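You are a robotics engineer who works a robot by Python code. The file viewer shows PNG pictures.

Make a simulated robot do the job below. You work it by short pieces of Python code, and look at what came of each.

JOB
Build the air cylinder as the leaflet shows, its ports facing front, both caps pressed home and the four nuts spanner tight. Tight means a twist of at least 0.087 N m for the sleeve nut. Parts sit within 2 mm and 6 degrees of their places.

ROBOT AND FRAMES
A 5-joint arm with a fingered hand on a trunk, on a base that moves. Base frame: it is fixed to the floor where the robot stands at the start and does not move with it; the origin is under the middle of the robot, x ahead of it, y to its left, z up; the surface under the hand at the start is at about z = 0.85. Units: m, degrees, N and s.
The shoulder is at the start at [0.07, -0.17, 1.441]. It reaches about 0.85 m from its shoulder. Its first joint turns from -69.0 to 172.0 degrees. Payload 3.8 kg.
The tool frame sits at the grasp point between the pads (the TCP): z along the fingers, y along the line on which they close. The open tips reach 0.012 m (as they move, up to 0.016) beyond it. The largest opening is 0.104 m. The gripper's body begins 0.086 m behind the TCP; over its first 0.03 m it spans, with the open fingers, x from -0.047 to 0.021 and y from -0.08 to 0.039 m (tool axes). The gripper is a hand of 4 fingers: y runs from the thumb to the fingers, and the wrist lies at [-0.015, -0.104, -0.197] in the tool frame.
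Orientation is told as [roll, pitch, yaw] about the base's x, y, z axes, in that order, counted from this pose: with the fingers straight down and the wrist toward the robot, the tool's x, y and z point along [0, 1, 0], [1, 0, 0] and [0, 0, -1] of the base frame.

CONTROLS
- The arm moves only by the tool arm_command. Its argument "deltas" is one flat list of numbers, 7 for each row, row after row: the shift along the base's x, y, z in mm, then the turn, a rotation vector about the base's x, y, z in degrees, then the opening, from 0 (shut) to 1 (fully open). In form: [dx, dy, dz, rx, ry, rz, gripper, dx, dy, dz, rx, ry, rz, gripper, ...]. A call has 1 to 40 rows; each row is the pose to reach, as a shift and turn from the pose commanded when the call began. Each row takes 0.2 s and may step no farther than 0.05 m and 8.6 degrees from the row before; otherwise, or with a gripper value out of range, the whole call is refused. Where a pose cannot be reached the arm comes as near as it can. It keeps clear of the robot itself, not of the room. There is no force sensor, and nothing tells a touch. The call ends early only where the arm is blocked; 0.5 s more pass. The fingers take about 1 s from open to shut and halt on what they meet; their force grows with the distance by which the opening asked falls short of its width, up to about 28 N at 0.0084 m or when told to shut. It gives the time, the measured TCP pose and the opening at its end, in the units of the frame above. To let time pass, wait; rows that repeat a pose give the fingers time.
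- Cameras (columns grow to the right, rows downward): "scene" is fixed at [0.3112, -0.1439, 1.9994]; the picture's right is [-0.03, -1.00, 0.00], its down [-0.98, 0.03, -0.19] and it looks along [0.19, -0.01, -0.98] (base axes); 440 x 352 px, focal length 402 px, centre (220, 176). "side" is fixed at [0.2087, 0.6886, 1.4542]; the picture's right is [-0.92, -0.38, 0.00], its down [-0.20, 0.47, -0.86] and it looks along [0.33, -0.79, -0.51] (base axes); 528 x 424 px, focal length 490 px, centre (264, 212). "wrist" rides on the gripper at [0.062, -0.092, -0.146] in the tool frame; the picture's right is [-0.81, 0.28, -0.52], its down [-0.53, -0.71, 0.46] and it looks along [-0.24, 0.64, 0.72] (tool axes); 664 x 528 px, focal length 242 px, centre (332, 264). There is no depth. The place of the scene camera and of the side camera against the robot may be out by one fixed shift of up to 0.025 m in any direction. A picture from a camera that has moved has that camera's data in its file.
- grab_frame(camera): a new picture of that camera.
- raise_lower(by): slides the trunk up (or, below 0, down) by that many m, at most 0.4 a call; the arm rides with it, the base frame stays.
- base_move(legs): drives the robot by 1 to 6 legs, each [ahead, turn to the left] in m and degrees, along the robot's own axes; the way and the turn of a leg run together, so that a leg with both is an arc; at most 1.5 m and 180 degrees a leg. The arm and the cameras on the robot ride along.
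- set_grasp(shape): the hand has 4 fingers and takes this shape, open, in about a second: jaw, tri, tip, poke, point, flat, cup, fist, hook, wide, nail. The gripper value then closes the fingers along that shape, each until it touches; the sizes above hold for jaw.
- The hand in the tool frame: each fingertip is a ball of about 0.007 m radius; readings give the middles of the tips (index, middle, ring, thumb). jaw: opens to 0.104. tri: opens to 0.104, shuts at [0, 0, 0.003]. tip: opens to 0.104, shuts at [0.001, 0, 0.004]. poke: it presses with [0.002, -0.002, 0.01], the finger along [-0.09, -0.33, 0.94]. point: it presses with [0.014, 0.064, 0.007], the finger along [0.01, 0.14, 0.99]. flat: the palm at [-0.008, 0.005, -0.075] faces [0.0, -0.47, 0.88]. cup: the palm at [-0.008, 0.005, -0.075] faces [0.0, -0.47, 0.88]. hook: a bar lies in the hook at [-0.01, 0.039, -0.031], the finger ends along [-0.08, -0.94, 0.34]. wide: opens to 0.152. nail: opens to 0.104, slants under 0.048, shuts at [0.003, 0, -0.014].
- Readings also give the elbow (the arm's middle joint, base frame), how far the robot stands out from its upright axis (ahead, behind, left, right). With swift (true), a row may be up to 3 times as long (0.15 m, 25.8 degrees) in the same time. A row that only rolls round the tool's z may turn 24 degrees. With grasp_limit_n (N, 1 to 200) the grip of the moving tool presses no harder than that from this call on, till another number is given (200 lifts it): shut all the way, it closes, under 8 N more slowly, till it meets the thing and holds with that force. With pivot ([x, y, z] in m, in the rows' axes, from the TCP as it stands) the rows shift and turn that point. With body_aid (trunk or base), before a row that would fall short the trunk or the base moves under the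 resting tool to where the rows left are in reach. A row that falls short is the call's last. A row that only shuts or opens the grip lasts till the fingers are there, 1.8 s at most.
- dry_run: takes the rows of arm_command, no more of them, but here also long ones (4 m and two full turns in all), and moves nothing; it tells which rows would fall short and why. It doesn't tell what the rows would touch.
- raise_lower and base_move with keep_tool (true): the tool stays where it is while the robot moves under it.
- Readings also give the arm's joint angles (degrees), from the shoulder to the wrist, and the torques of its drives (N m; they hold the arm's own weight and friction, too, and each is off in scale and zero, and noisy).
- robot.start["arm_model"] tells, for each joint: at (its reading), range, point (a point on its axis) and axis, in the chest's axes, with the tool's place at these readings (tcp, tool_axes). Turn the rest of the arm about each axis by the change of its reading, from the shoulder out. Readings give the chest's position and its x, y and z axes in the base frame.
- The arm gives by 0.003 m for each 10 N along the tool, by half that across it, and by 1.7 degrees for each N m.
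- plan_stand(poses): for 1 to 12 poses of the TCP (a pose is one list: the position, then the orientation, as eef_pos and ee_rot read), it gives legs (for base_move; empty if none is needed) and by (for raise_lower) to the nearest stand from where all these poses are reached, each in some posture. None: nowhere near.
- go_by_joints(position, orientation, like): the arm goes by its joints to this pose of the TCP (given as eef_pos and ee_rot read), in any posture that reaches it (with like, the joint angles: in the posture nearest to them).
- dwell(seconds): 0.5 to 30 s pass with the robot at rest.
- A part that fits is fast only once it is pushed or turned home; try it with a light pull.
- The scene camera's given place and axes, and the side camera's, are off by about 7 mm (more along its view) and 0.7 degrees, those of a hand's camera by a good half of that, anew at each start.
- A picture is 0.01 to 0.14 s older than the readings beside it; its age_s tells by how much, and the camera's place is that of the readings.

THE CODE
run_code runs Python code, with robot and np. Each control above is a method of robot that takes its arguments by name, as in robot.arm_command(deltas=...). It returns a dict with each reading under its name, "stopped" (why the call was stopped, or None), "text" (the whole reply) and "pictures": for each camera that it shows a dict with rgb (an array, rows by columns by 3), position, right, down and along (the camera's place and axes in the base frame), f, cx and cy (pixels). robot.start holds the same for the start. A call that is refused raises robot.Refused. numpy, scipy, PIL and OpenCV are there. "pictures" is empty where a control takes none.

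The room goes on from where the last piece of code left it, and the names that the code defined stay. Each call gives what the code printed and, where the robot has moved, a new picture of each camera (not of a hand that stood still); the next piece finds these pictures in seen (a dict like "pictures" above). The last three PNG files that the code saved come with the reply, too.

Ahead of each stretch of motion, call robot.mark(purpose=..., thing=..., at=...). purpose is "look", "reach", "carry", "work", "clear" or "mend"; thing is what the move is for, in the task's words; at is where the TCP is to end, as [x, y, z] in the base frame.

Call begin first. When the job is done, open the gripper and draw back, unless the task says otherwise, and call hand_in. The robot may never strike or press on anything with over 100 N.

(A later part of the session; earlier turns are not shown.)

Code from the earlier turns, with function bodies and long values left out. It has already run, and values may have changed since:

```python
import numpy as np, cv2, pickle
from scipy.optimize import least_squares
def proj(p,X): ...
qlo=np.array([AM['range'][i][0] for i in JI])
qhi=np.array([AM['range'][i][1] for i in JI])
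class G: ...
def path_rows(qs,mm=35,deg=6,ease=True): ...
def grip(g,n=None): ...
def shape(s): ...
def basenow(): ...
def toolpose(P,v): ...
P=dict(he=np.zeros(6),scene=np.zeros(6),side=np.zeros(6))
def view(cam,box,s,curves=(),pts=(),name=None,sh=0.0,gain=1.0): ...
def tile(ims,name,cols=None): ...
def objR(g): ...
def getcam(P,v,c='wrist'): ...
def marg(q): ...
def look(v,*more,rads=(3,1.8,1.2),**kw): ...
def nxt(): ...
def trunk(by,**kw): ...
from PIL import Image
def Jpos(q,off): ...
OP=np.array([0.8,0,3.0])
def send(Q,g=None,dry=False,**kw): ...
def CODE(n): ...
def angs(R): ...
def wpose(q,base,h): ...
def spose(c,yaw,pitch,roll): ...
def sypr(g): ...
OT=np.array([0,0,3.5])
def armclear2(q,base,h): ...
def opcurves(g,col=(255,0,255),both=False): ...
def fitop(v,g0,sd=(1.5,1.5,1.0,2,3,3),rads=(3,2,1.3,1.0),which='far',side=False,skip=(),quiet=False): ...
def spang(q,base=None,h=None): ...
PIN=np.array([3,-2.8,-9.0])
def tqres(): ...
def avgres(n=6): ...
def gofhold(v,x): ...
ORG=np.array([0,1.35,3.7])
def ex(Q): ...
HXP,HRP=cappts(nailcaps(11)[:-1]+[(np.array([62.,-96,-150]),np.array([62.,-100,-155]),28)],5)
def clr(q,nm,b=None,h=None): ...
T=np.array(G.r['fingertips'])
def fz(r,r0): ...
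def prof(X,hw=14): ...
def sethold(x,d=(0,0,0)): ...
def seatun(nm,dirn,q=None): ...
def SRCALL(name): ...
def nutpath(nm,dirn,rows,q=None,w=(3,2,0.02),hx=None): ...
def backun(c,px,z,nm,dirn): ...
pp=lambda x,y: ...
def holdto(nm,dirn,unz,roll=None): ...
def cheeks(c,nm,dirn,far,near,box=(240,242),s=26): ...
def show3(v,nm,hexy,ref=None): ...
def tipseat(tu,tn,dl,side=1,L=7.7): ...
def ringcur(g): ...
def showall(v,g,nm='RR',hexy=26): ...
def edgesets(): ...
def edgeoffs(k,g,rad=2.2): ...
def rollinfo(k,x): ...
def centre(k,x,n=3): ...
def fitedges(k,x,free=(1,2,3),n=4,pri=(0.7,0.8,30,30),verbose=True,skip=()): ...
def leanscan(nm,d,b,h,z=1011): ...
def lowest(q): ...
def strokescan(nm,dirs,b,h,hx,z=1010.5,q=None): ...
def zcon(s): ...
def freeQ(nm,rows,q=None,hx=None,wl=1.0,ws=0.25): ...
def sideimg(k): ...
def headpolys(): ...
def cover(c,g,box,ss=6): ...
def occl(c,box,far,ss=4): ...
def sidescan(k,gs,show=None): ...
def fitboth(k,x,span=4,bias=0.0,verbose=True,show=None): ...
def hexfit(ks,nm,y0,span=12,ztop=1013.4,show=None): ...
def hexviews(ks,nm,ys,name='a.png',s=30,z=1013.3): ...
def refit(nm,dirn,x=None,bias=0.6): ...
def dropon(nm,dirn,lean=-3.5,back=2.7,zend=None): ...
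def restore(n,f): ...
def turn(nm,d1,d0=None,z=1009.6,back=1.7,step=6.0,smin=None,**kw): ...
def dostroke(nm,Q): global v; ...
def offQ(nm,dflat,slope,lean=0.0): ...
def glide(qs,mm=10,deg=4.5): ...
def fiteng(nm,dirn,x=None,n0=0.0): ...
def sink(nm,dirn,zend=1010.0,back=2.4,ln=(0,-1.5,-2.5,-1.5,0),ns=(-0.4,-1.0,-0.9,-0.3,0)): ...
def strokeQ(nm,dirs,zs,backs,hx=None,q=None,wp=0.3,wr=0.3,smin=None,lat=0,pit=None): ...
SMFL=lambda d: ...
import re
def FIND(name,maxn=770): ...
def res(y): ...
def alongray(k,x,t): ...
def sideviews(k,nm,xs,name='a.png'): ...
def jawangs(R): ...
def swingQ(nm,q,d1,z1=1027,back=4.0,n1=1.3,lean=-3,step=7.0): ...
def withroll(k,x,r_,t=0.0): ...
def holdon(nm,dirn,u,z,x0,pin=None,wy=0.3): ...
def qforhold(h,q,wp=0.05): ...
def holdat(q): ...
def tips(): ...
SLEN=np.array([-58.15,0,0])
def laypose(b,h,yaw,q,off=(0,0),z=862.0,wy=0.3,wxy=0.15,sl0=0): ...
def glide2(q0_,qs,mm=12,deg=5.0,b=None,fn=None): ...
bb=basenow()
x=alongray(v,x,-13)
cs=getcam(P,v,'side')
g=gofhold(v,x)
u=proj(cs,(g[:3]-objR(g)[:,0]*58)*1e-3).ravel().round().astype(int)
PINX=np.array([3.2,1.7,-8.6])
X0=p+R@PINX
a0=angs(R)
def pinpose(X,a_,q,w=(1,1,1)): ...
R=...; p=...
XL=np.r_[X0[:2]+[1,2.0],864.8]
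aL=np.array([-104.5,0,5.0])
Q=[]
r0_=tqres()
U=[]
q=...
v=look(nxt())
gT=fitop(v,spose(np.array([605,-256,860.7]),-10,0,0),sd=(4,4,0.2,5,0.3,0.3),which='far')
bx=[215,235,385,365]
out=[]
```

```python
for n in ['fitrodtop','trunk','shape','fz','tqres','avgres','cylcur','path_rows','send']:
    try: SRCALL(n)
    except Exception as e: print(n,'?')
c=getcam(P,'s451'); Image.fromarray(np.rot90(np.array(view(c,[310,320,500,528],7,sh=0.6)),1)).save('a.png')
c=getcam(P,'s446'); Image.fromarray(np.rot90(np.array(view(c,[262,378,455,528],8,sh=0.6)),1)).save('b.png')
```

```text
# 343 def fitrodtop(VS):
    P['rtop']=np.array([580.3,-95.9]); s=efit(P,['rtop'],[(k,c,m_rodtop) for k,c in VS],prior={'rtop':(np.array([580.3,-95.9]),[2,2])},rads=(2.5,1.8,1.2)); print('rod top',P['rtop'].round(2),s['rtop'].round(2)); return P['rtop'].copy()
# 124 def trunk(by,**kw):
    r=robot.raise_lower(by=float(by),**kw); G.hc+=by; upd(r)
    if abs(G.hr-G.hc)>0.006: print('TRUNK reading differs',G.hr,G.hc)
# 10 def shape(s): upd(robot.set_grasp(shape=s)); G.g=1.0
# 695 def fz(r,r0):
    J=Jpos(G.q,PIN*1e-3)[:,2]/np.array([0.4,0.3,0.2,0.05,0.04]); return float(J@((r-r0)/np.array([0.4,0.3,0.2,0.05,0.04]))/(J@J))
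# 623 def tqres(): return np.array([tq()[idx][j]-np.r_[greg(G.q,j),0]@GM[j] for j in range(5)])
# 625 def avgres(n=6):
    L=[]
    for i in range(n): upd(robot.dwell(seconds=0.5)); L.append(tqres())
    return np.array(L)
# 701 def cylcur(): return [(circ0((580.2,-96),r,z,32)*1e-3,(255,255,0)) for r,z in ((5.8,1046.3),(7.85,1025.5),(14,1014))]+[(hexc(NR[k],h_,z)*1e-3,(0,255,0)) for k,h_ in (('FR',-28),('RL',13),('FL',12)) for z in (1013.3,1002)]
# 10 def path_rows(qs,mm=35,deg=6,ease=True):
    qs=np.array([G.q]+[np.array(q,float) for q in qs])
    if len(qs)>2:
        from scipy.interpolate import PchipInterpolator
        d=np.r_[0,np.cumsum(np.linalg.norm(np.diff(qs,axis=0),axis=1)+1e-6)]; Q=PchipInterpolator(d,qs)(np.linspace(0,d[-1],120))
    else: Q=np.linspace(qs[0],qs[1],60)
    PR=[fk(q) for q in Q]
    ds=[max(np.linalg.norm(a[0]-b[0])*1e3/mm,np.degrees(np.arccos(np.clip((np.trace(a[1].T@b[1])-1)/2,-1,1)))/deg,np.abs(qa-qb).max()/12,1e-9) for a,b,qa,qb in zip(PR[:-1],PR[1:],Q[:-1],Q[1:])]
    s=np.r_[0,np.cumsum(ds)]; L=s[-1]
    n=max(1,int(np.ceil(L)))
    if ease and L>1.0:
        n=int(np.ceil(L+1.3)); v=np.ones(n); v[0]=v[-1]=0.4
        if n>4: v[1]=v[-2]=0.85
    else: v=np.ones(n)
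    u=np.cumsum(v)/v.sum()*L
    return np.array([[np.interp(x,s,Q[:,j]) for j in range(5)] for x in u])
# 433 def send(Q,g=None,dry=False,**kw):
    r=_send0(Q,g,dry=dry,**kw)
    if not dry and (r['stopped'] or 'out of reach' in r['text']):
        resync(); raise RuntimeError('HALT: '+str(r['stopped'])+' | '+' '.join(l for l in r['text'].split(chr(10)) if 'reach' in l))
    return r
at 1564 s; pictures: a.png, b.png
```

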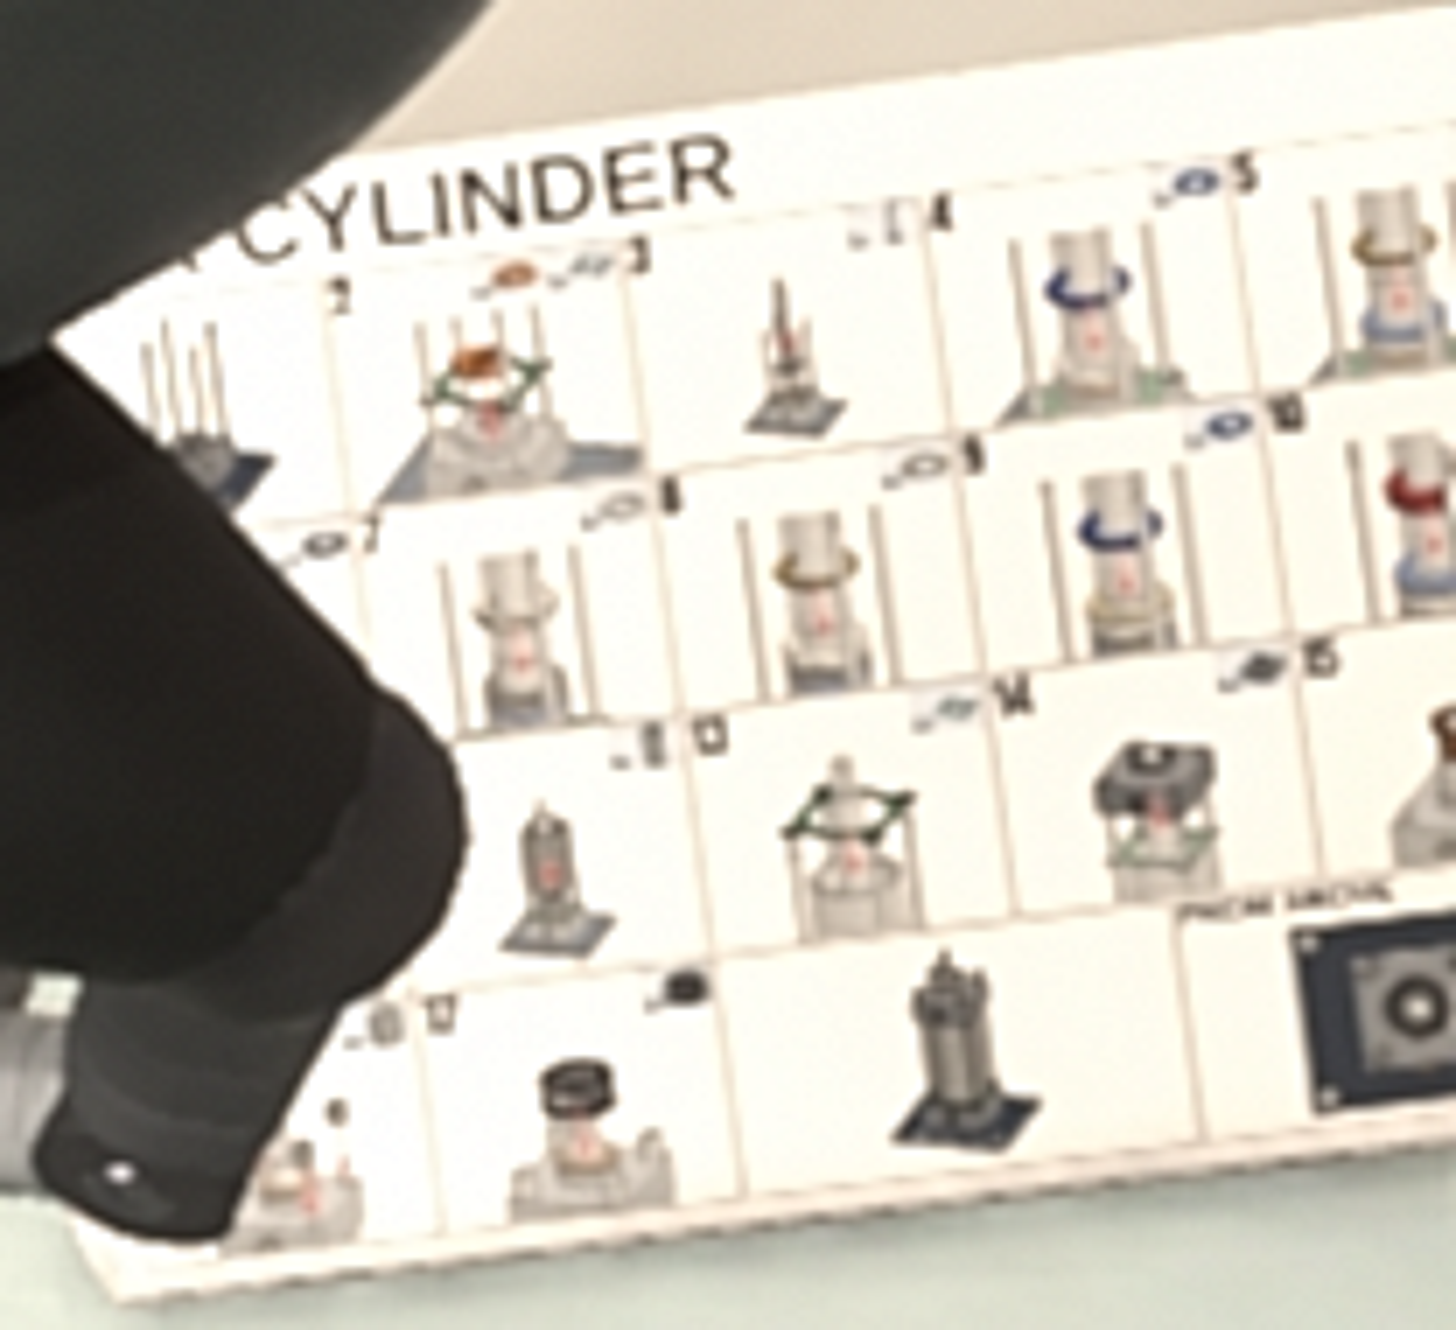

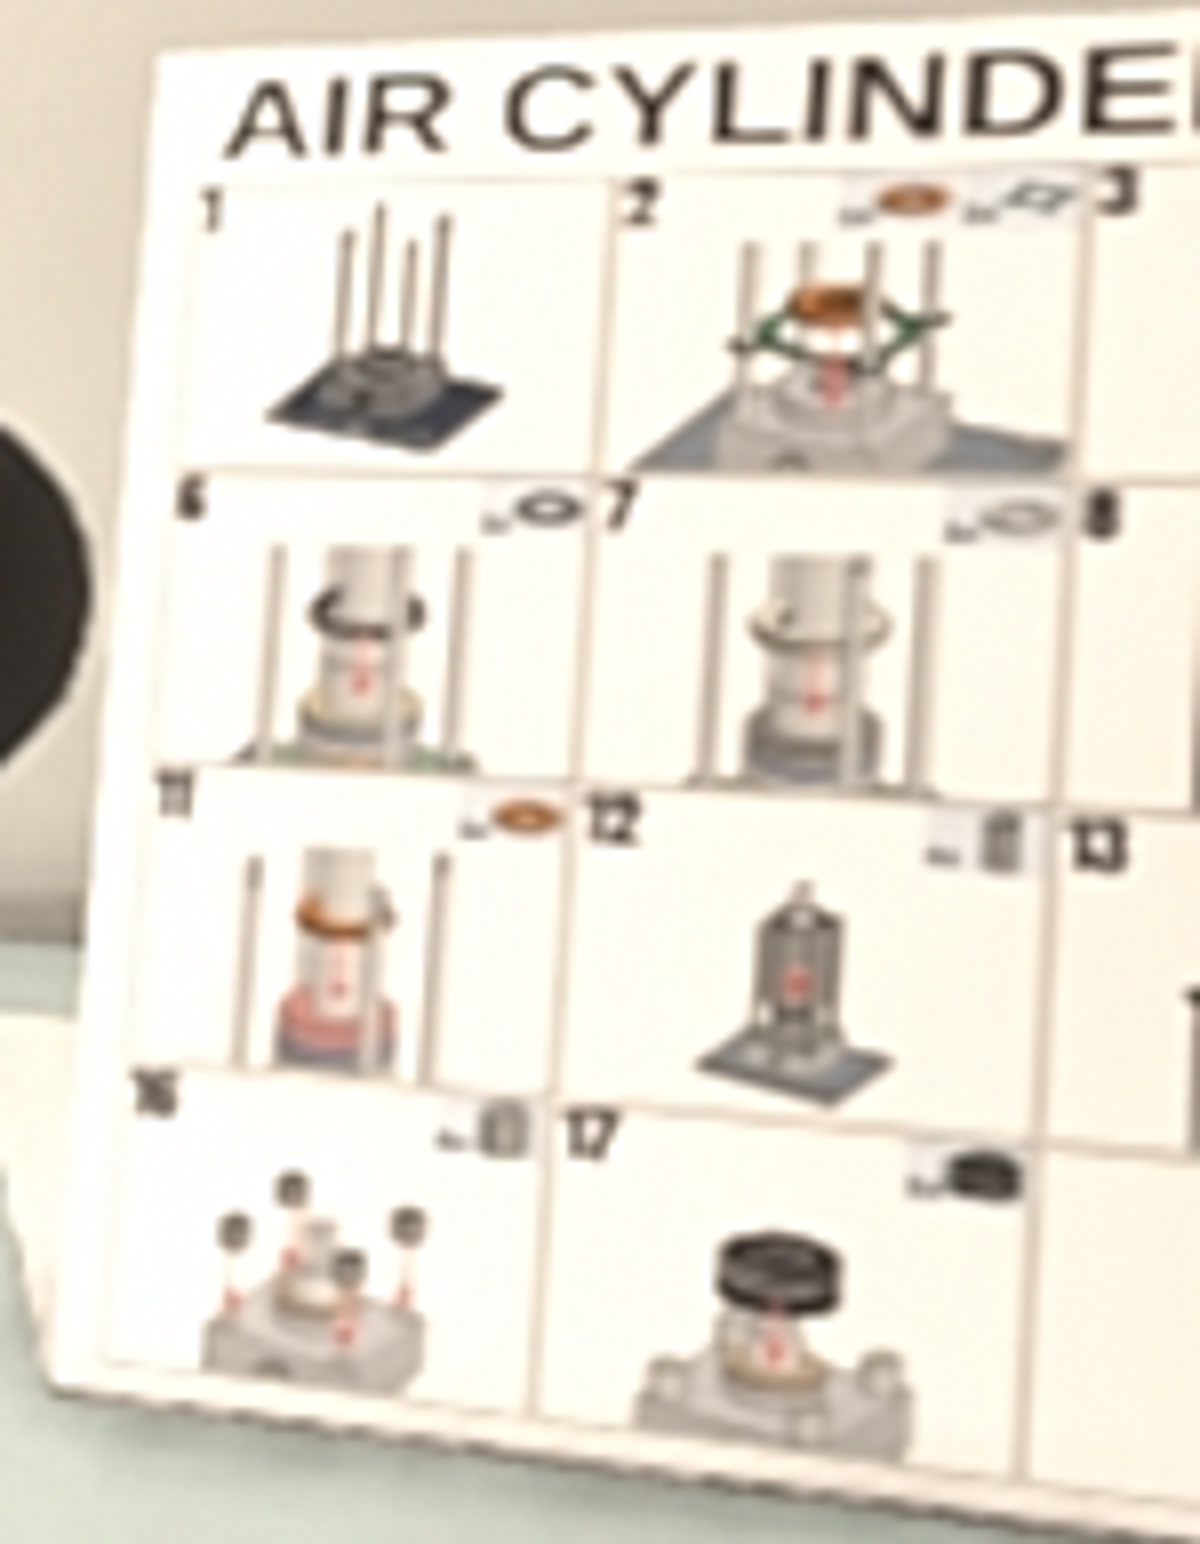

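```python
OROD=np.array([0,1.4,3.5]); RODXY=np.array([580.25,-95.9])
def levq(X,qi,off=OROD,b=None,h=None,tilt=(0,0)):
    b=basenow() if b is None else b; h=G.h if h is None else h
    def f(q): p,R=wpose(q,b,h); return np.r_[p+R@off-X,100*(R[:2,2]-tilt)]
    s=least_squares(f,np.clip(qi,qlo+2.1,qhi-2.1),bounds=(qlo+2,qhi-2)); assert s.cost<0.05,(s.cost,s.x); return s.x
def tpt(q,off=OROD,b=None,h=None): p,R=wpose(q,basenow() if b is None else b,G.h if h is None else h); return p+R@off
G.dp=np.array([0,0.8,3.0])*1e-3; G.dR=np.eye(3)
qR=levq(np.r_[RODXY,1092],[-2,21,120,-90,37.]); print(qR.round(),angs(wpose(qR,bb,G.h)[1]).round(1))
def viatool(qA,qB,Xs,off=OROD,b=None,h=None,wl=20):
    n=len(Xs)+1; t=np.arange(1,n)/n; x0=np.array([qA+s*(qB-qA) for s in t]); Xs=np.array(Xs,float); b=basenow() if b is None else b; h=G.h if h is None else h
    def f(x):
        Q=np.r_[[qA],x.reshape(-1,5),[qB]]; F=[wpose(q,b,h) for q in Q[1:-1]]
        return np.r_[0.25*np.diff(Q,axis=0).ravel(),0.35*np.diff(Q,2,axis=0).ravel(),0.5*(np.array([p+R@off for p,R in F])-Xs).ravel(),wl*np.array([R[:2,2] for p,R in F]).ravel(),5*np.array([max(3-marg(q),0) for q in Q[1:-1]])]
    return list(least_squares(f,x0.ravel(),max_nfev=40).x.reshape(-1,5))+[qB]
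W=viatool(G.q,qR,[(553,-252,955),(560,-228,1020),(570,-175,1070),(577,-125,1090)]); Q=path_rows(W,mm=30,deg=7)
cl=[(int(clr(q,None)[1]),armclear2(q,bb,G.h)[0]) for q in Q]; print(len(Q),cl)
assert min(min(c) for c in cl)>15
robot.mark(purpose='reach',thing='piston rod',at=list(wpose(qR,bb,G.h)[0]*1e-3)); send(Q,0.3); shape('tri'); v=look(nxt(),rads=(8,5,3,1.8,1.2)); print(tpt(G.q).round(1),angs(wpose(G.q,bb,G.h)[1]).round(1),(np.array(G.r['fingertips'])*1e3).round(1).tolist())
```

```text
[  2.  23. 121. -94.  40.] [-9.  0.  0.]
16 [(56, 42), (62, 52), (68, 64), (71, 74), (79, 82), (83, 93), (79, 106), (73, 120), (72, 129), (68, 139), (66, 146), (60, 152), (57, 154), (55, 154), (55, 153), (55, 153)]
n 219 med|r| 0.11
s465 [-0.19 -0.02  0.3  -0.05  0.04 -0.03] +- [0.26 0.15 0.16 0.03 0.06 0.03]
corr mm [-0.16  0.05  3.5 ] deg [-0.11  0.29 -0.13]
[ 580.   -96.6 1092.5] [-9.2 -0.3 -0.2] [[8.1, 58.0, 3.3], [-8.8, 54.0, 3.8], [-25.3, -7.3, -55.2], [1.2, -58.9, 2.2]]
at 1568 s; pictures: scene, wrist, side
```

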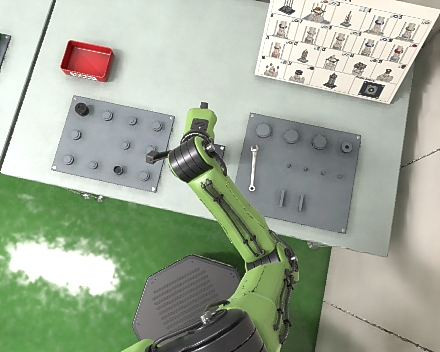

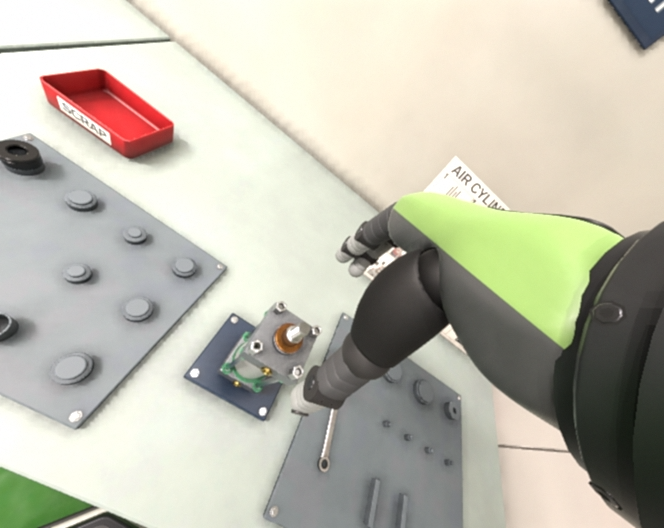

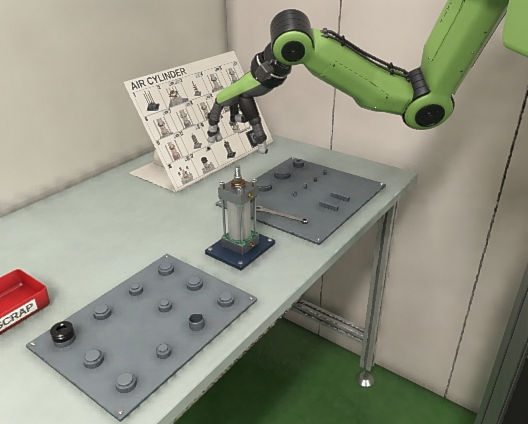

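```python
q=levq(np.r_[RODXY,1091.0],G.q); robot.mark(purpose='reach',thing='piston rod',at=[0.580,-0.096,1.036]); send(np.array([q,q]),[0.6,0.3]); trunk(-0.0575)
v=look(nxt()); rA=avgres(1).mean(0); rA=0.5*(rA+tqres()); print(tpt(G.q).round(1),G.h,(np.array(G.r['fingertips'])*1e3).round(1).tolist()); vfree=v
def rodviews(ks,zs,name='a.png'):
    A=[]
    for k,z in zip(ks,zs):
        cv=[(circ0(RODXY,r_,z_+z,32)*1e-3,(255,255,0)) for r_,z_ in ((5.8,1046.3),(7.85,1025.5))]+[(circ0(RODXY,14,1014,32)*1e-3,(0,255,0))]
        c=getcam(P,k); u=proj(c,np.r_[RODXY,1026+0.5*z]*1e-3).ravel().round().astype(int); cs=getcam(P,k,'side'); us=proj(cs,np.r_[RODXY,1040]*1e-3).ravel().round().astype(int)
        A+=[view(c,[u[0]-45,u[1]-38,u[0]+45,u[1]+38],8,sh=0.5,curves=cv),view(cs,[us[0]-18,us[1]-20,us[0]+18,us[1]+18],16,sh=0.3,gain=1.2,curves=cv)]
    tile(A,name,cols=2)
d=tpt(G.q)[:2]-RODXY
if np.linalg.norm(d)>0.7: send(np.array([levq(np.r_[RODXY,tpt(G.q)[2]],G.q)]),0.3)
grip(0,200); v=look(nxt()); print(tpt(G.q).round(1),G.w,(np.array(G.r['fingertips'])*1e3).round(1).tolist(),fz(tqres(),rA)); rodviews([vfree,v],[0,0])
```

```text
n 214 med|r| 0.10
s466 [ 0.45 -0.11  1.05 -0.02 -0.07  0.02] +- [0.19 0.11 0.15 0.03 0.06 0.03]
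corr mm [ 0.39 -0.24  3.42] deg [-0.14  0.11  0.03]
[ 580.6  -96.2 1033.4] 1.4218 [[8.5, 22.6, 4.6], [-8.8, 21.9, 4.5], [-25.3, -7.3, -55.2], [-0.1, -24.2, 3.1]]
n 218 med|r| 0.07
s467 [ 1.08  0.45 -0.41 -0.06 -0.04  0.04] +- [0.19 0.11 0.14 0.03 0.06 0.03]
corr mm [ 0.09 -1.04  3.75] deg [-0.18  0.02  0.04]
[ 580.2  -97.  1033.8] 0.0034 [[9.3, 6.3, 2.8], [-9.2, 4.2, 2.0], [-24.5, -6.6, -58.2], [1.4, -5.4, 2.1]] 1.1514001868964363
at 1574 s; pictures: scene, wrist, side, a.png
```

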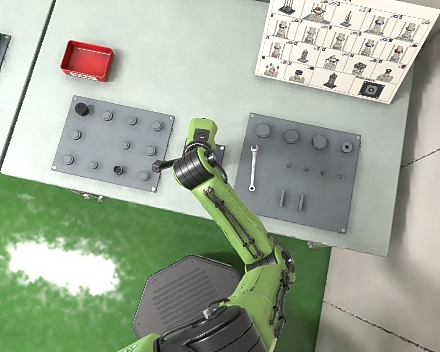

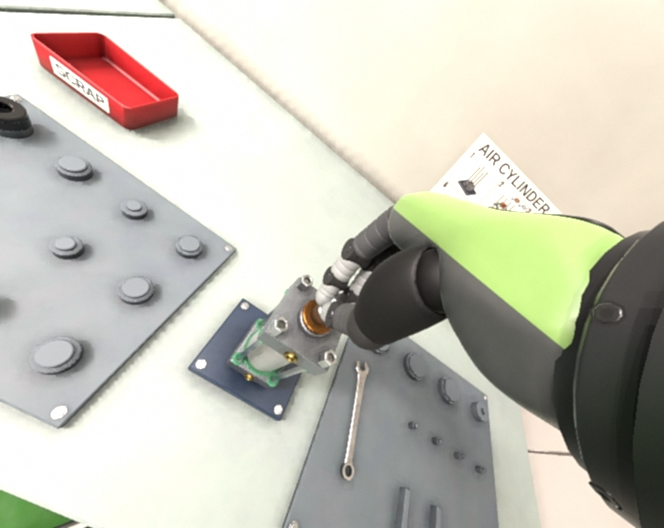

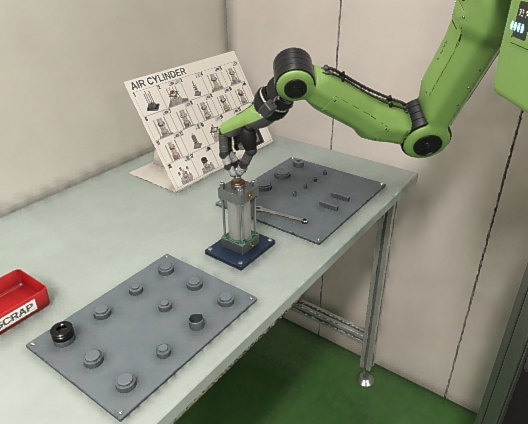

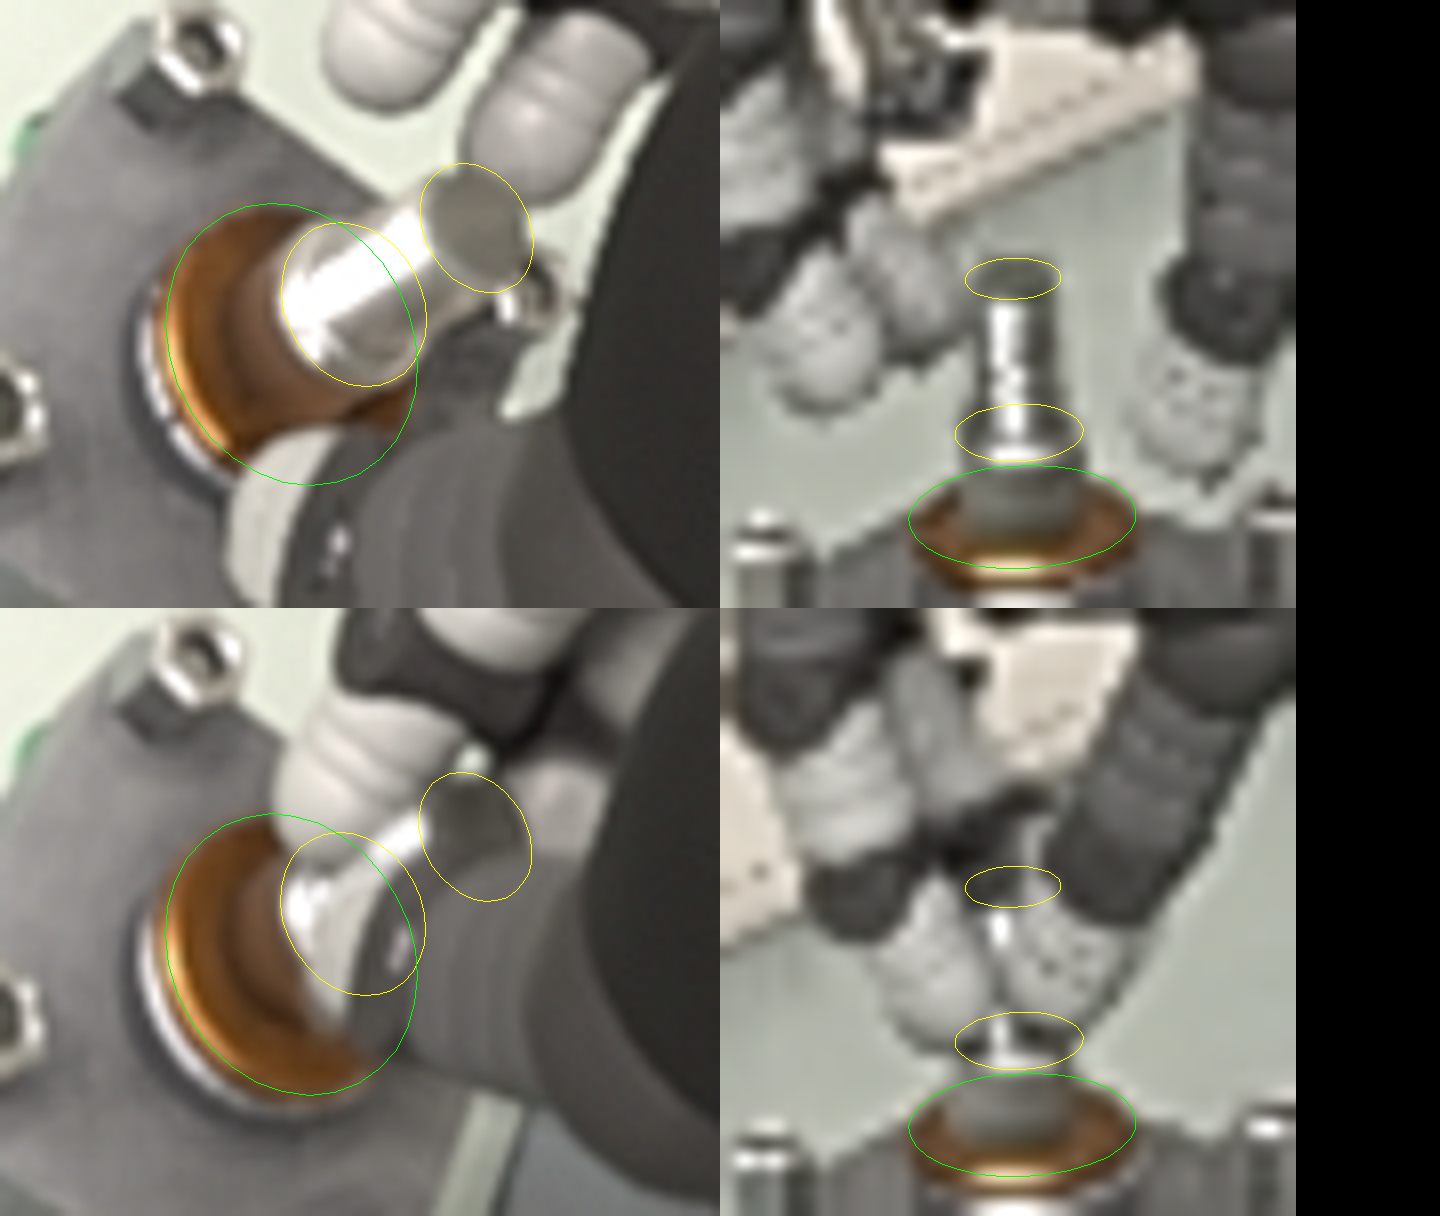

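```python
def fzr(r,r0):
    sd=np.array([0.4,0.3,0.2,0.05,0.04]); J=Jpos(G.q,OROD*1e-3)/sd[:,None]; A=np.r_[J,np.diag([0.1,0.1,0.01])]; return np.linalg.lstsq(A,np.r_[(r-r0)/sd,0,0,0],rcond=None)[0].round(1)
def m_rodlift(P_):
    return None
SRCALL('m_rodtop'); SRCALL('l_ring')
LOG=[]; h00=G.h; z00=tpt(G.q)[2]; vg=v
def pull(by):
    global v
    trunk(by*1e-3); r=tqres(); v=look(nxt()); r=0.5*(r+tqres()); F=fzr(r,rA); LOG.append((v,(G.h-h00)*1e3,tpt(G.q)[2]-z00,F[2])); print(v,'trunk %.1f hand %.1f'%LOG[-1][1:3],'F',F,'xy',(tpt(G.q)[:2]-RODXY).round(1),G.w)
robot.mark(purpose='work',thing='piston rod, to press the red cap home',at=[0.580,-0.096,1.065])
pull(20); rodviews([vg,v],[0,LOG[-1][2]])
```

```text
# 343 def m_rodtop(P,cam,v):
    x,y=P['rtop']; return [(e_cyl([x,y,1029],[x,y,1044],5.8,cam,8),None),(e_cyl([x,y,1014],[x,y,1023],7.85,cam,6),None)]
# 54 def l_ring(dk,ch,inner='sil'):
    """ring about its mid-plane centre"""
    def f(P,cam,v):
        Ro,Ri,t=P[dk]; o=[(e_circ((0,0),Ro,-t/2,t/2,cam,32),ch)]
        if inner: o.append((e_circ((0,0),Ri,-t/2,t/2,cam,20,True,inner),ch))
        return o
    return f
n 223 med|r| 0.10
s468 [ 0.76 -1.12 -0.91 -0.01 -0.01  0.02] +- [0.21 0.12 0.15 0.03 0.06 0.03]
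corr mm [ 0.22 -1.09  2.54] deg [-0.03  0.17  0.06]
s468 trunk 20.0 hand 18.8 F [-1.4 -0.4  2.4] xy [ 0.1 -1.2] 0.0
at 1575 s; pictures: scene, wrist, side, a.png
```

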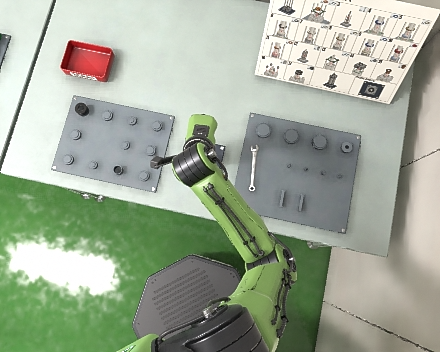

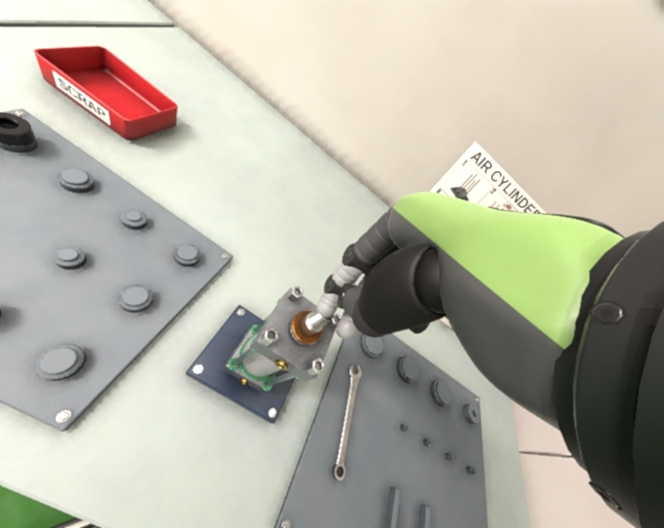

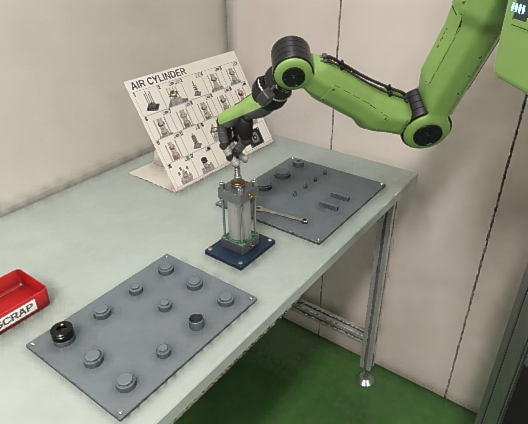

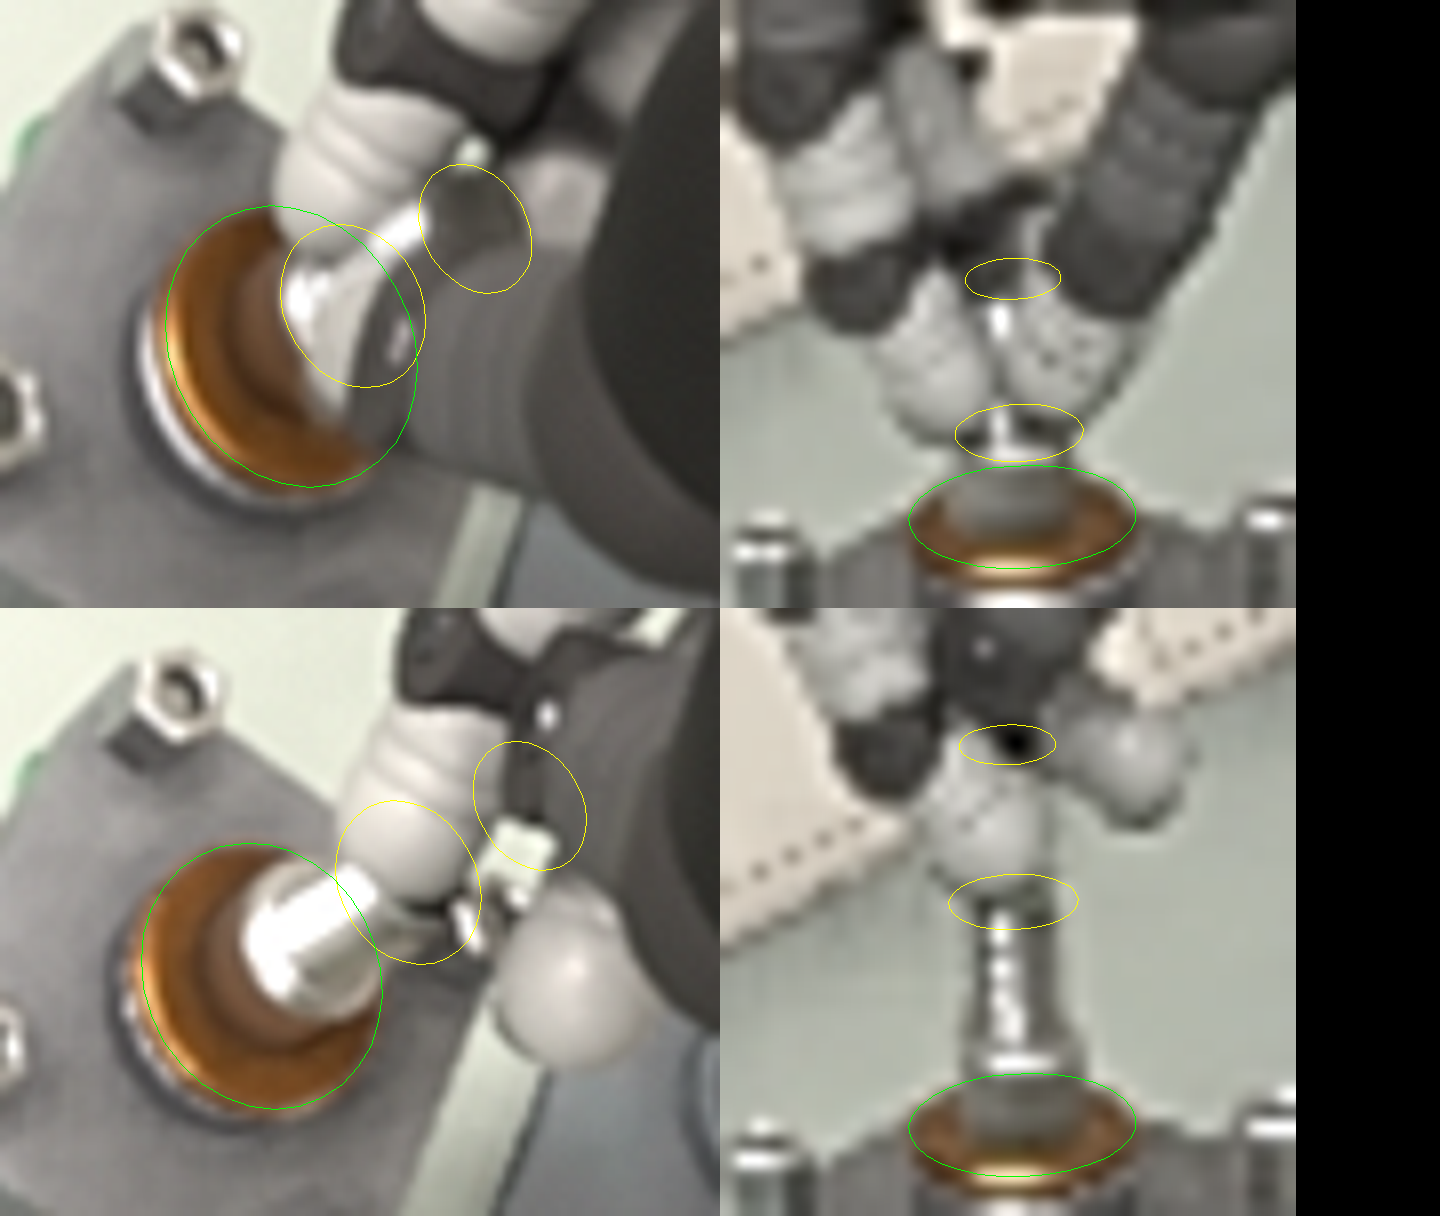

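```python
print(v, G.h, G.q.round(1), G.w, (np.array(G.r['fingertips'])*1e3).round(1).tolist())
p,R=toolpose(P,v); TW=p*1e3+np.array(G.r['fingertips'])*1e3@R.T; print((TW-np.r_[RODXY,0]).round(1))
rodviews([vfree,v],[0,0])
tile([view(getcam(P,k),[285,215,425,365],6,sh=0.5,gain=1.3) for k in (vg,v)],'b.png',cols=2)
print(G.r['text'][:900])
```

```text
s468 1.4418 [  2.1  22.8 120.8 -92.8  40.1] 0.0 [[7.3, -0.4, 1.6], [-10.3, -9.7, -5.5], [-24.9, -3.8, -64.7], [-0.6, 15.7, -6.9]]
[[  -0.6    6.3 1054.4]
 [ -12.5   -9.8 1061.5]
 [  -8.9  -25.2 1120.7]
 [  14.1   -4.  1063. ]]
time: 1575.0
eef_pos: [0.5785, -0.0955, 1.0565]
ee_rot: [0.1, -0.1, -8.6]
width: 0.0
shape: tri
fingertips: [[0.0073, -0.0004, 0.0016], [-0.0103, -0.0097, -0.0055], [-0.0249, -0.0038, -0.0647], [-0.0006, 0.0157, -0.0069]]
joint angles: [2.2, 22.7, 0.0, 120.8, 0.0, -93.0, 39.9]
joint torques: [10.74, 5.2, 1.24, 7.44, 0.08, 0.38, 0.02]
elbow: [0.2674, -0.2482, 1.1331]
trunk travel left (down, up): [-0.898, 0.042]
robot x, y, heading: [0.03, -0.0299, 25.9]
stands out: [0.503, 0.272, 0.309, 0.368]
chest position: [0.0316, -0.0282, 1.447]
chest axes: [[0.8984, 0.4391, 0.0001], [-0.4391, 0.8984, 0.0007], [0.0003, -0.0007, 1.0]]
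at 1575 s; pictures: a.png, b.png
```

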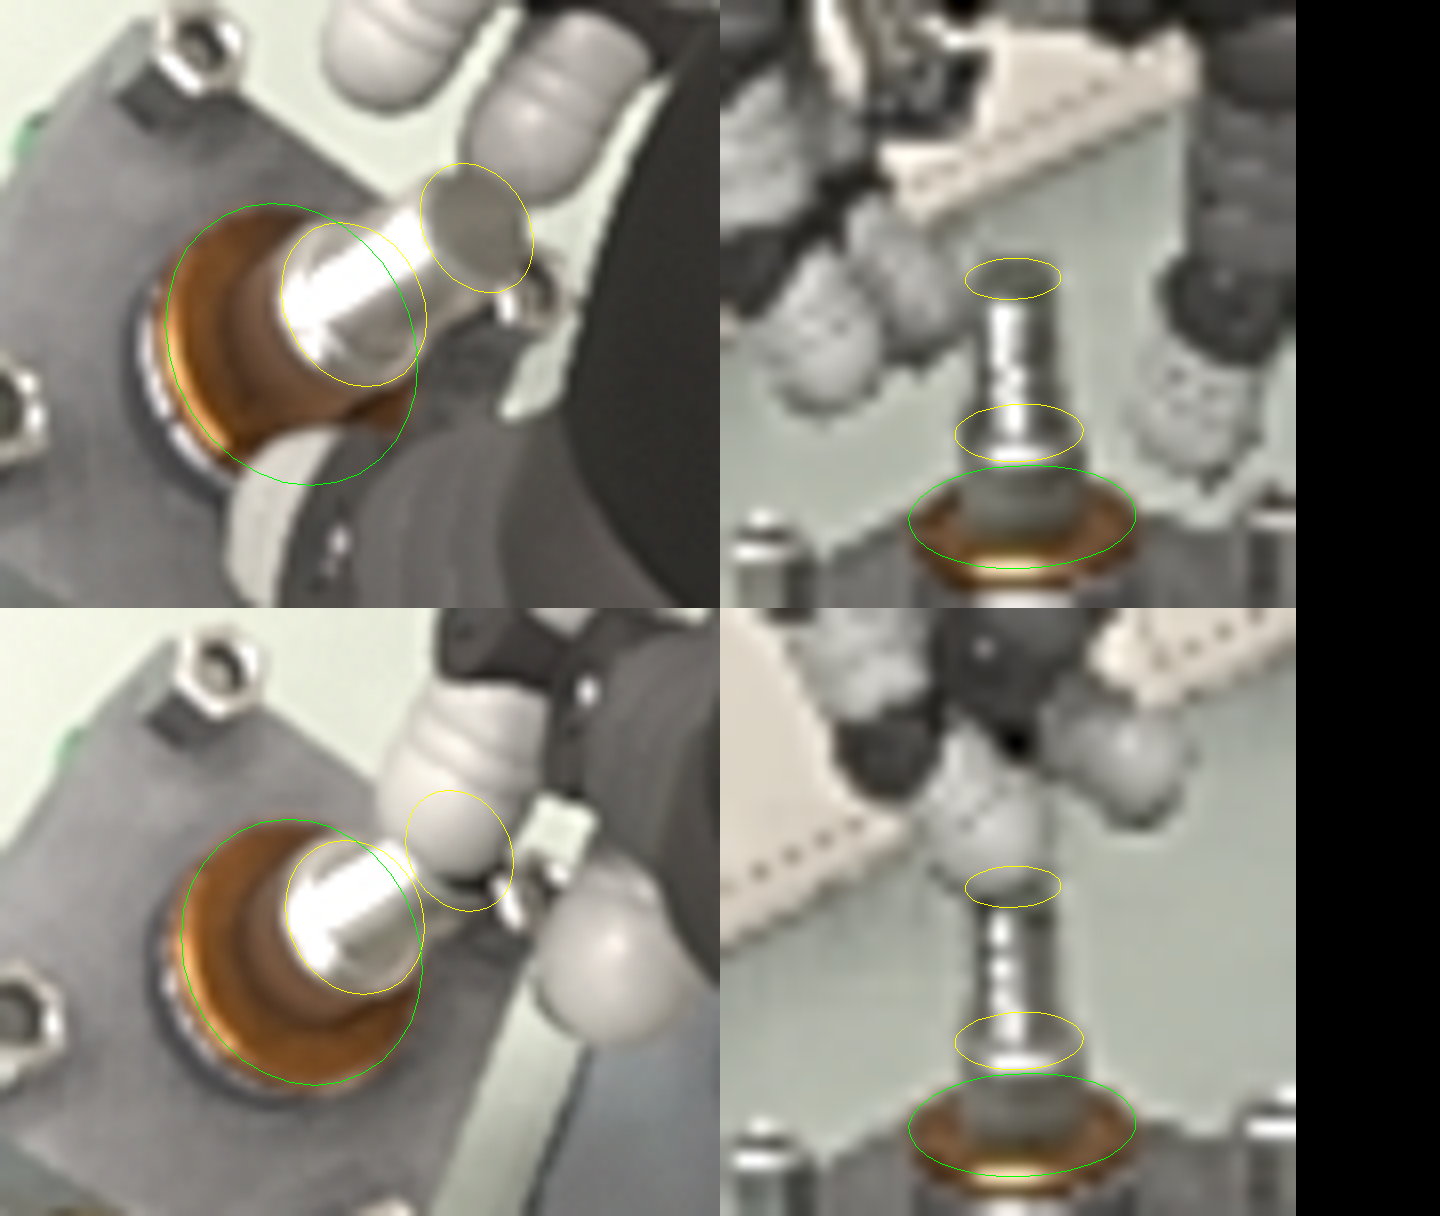

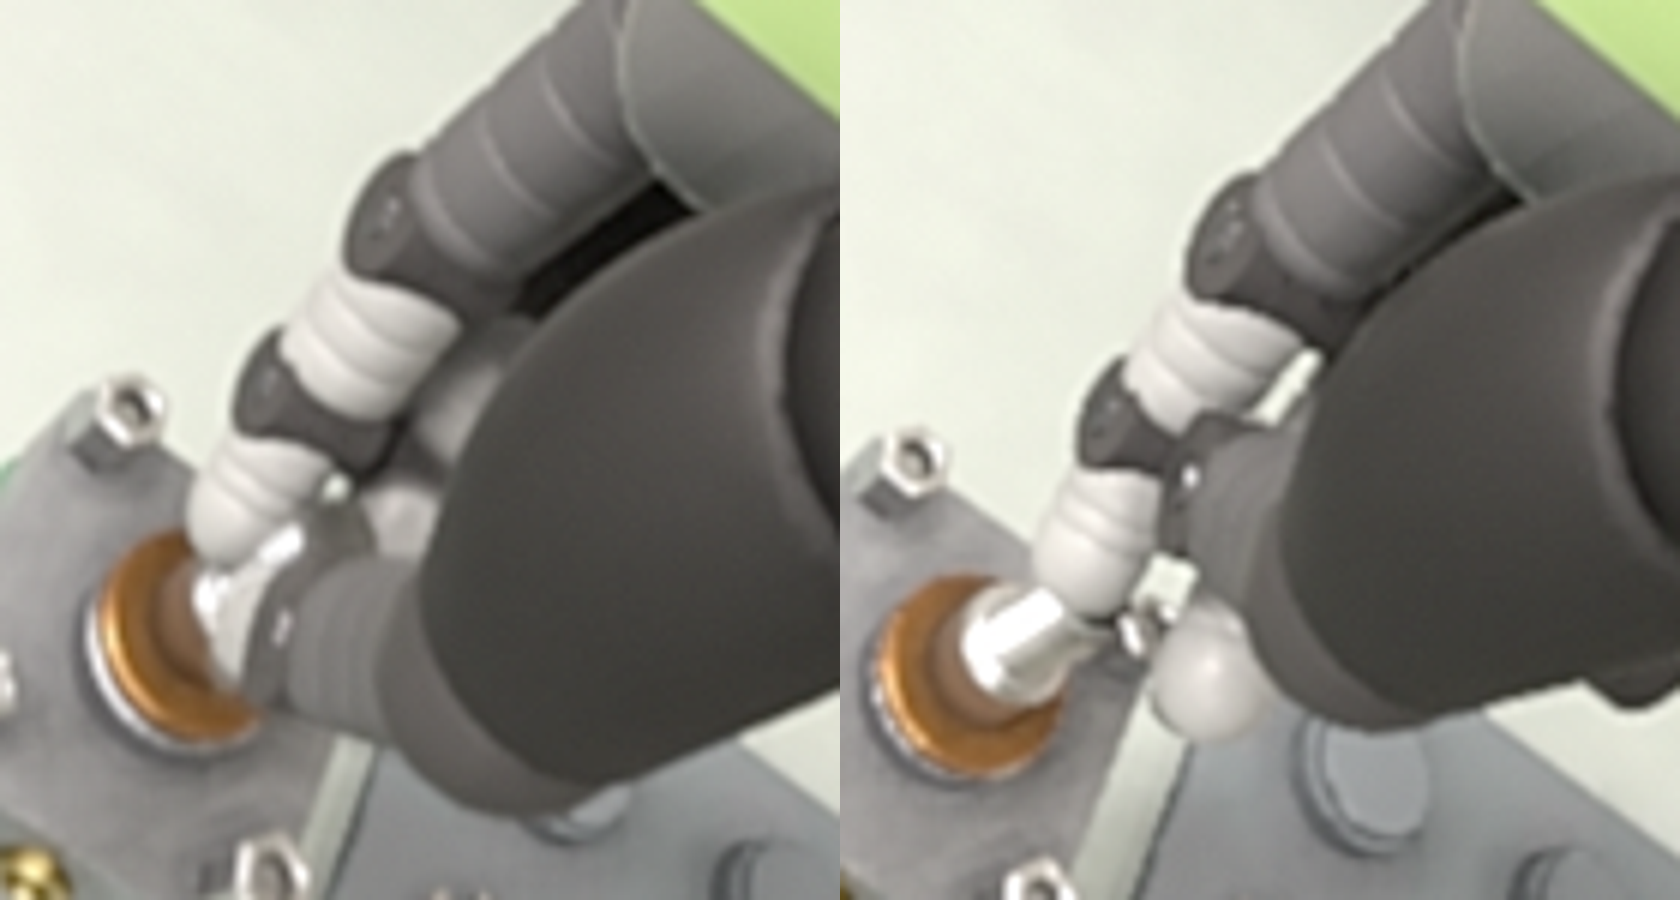

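```python
G.dp=np.array([0.2,-0.5,3.2])*1e-3; z0_=tpt(G.q)[2]
qU=levq(np.r_[RODXY,z0_+5],G.q); robot.mark(purpose='mend',thing='piston rod',at=[0.580,-0.096,1.026])
send(np.array([qU,qU]),0.0); grip(0.33); print((np.array(G.r['fingertips'])*1e3).round(1).tolist())
T=np.array(G.r['fingertips'])*1e3; assert T[0,1]>17 and T[1,1]>17 and T[3,1]<-17
trunk((1022.6-tpt(G.q)[2])*1e-3); v=look(nxt()); print(tpt(G.q).round(1),G.h)
d=tpt(G.q)[:2]-RODXY
if np.linalg.norm(d)>0.7: send(np.array([levq(np.r_[RODXY,1022.6],G.q)]),0.33)
rA=0.5*(avgres(1).mean(0)+tqres()); vfree=v
grip(0,14); v=look(nxt()); print(tpt(G.q).round(1),G.w,(np.array(G.r['fingertips'])*1e3).round(1).tolist(),fzr(tqres(),rA))
LOG=[]; h00=G.h; z00=tpt(G.q)[2]; vg=v
robot.mark(purpose='work',thing='piston rod, to press the red cap home',at=[0.580,-0.096,1.055])
pull(3.5); print((np.array(G.r['fingertips'])*1e3).round(1).tolist()); rodviews([vg,v],[0,LOG[-1][2]])
```

```text
[[8.2, 3.1, -0.5], [-10.3, -0.2, -5.7], [-25.3, -7.6, -55.3], [0.8, 13.0, -8.8]]
Traceback (most recent call last):
  File "code821", line 4, in <module>
    T=np.array(G.r['fingertips'])*1e3; assert T[0,1]>17 and T[1,1]>17 and T[3,1]<-17
                                              ^^^^^^^^^^^^^^^^^^^^^^^^^^^^^^^^^^^^^^
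AssertionError
at 1581 s; pictures: scene, wrist, side
```

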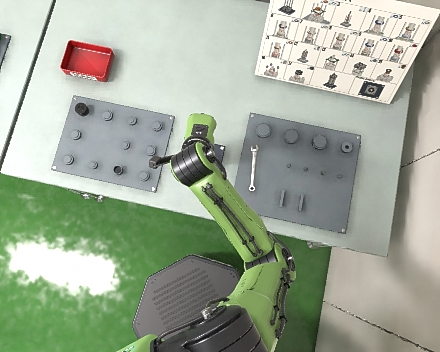

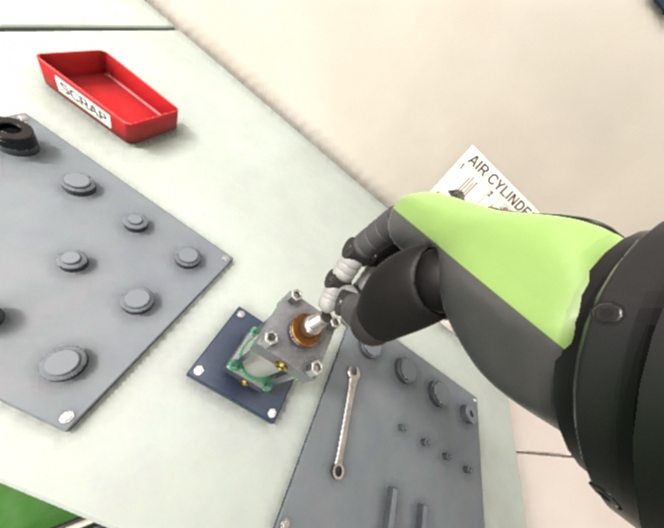

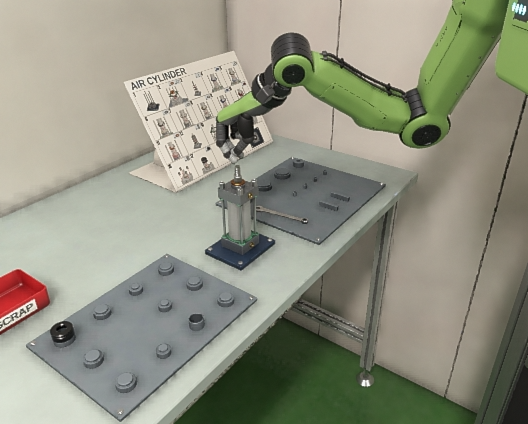

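```python
robot.mark(purpose='mend',thing='fingers',at=list(wpose(G.q,bb,G.h)[0]*1e-3)); grip(1.0,200); print((np.array(G.r['fingertips'])*1e3).round(1).tolist(),G.w)
```

```text
[[9.4, 58.3, 3.2], [-9.3, 59.0, 3.9], [-25.3, -7.6, -55.3], [0.2, -59.3, 2.0]] 0.1034
at 1582 s; pictures: scene, wrist, side
```

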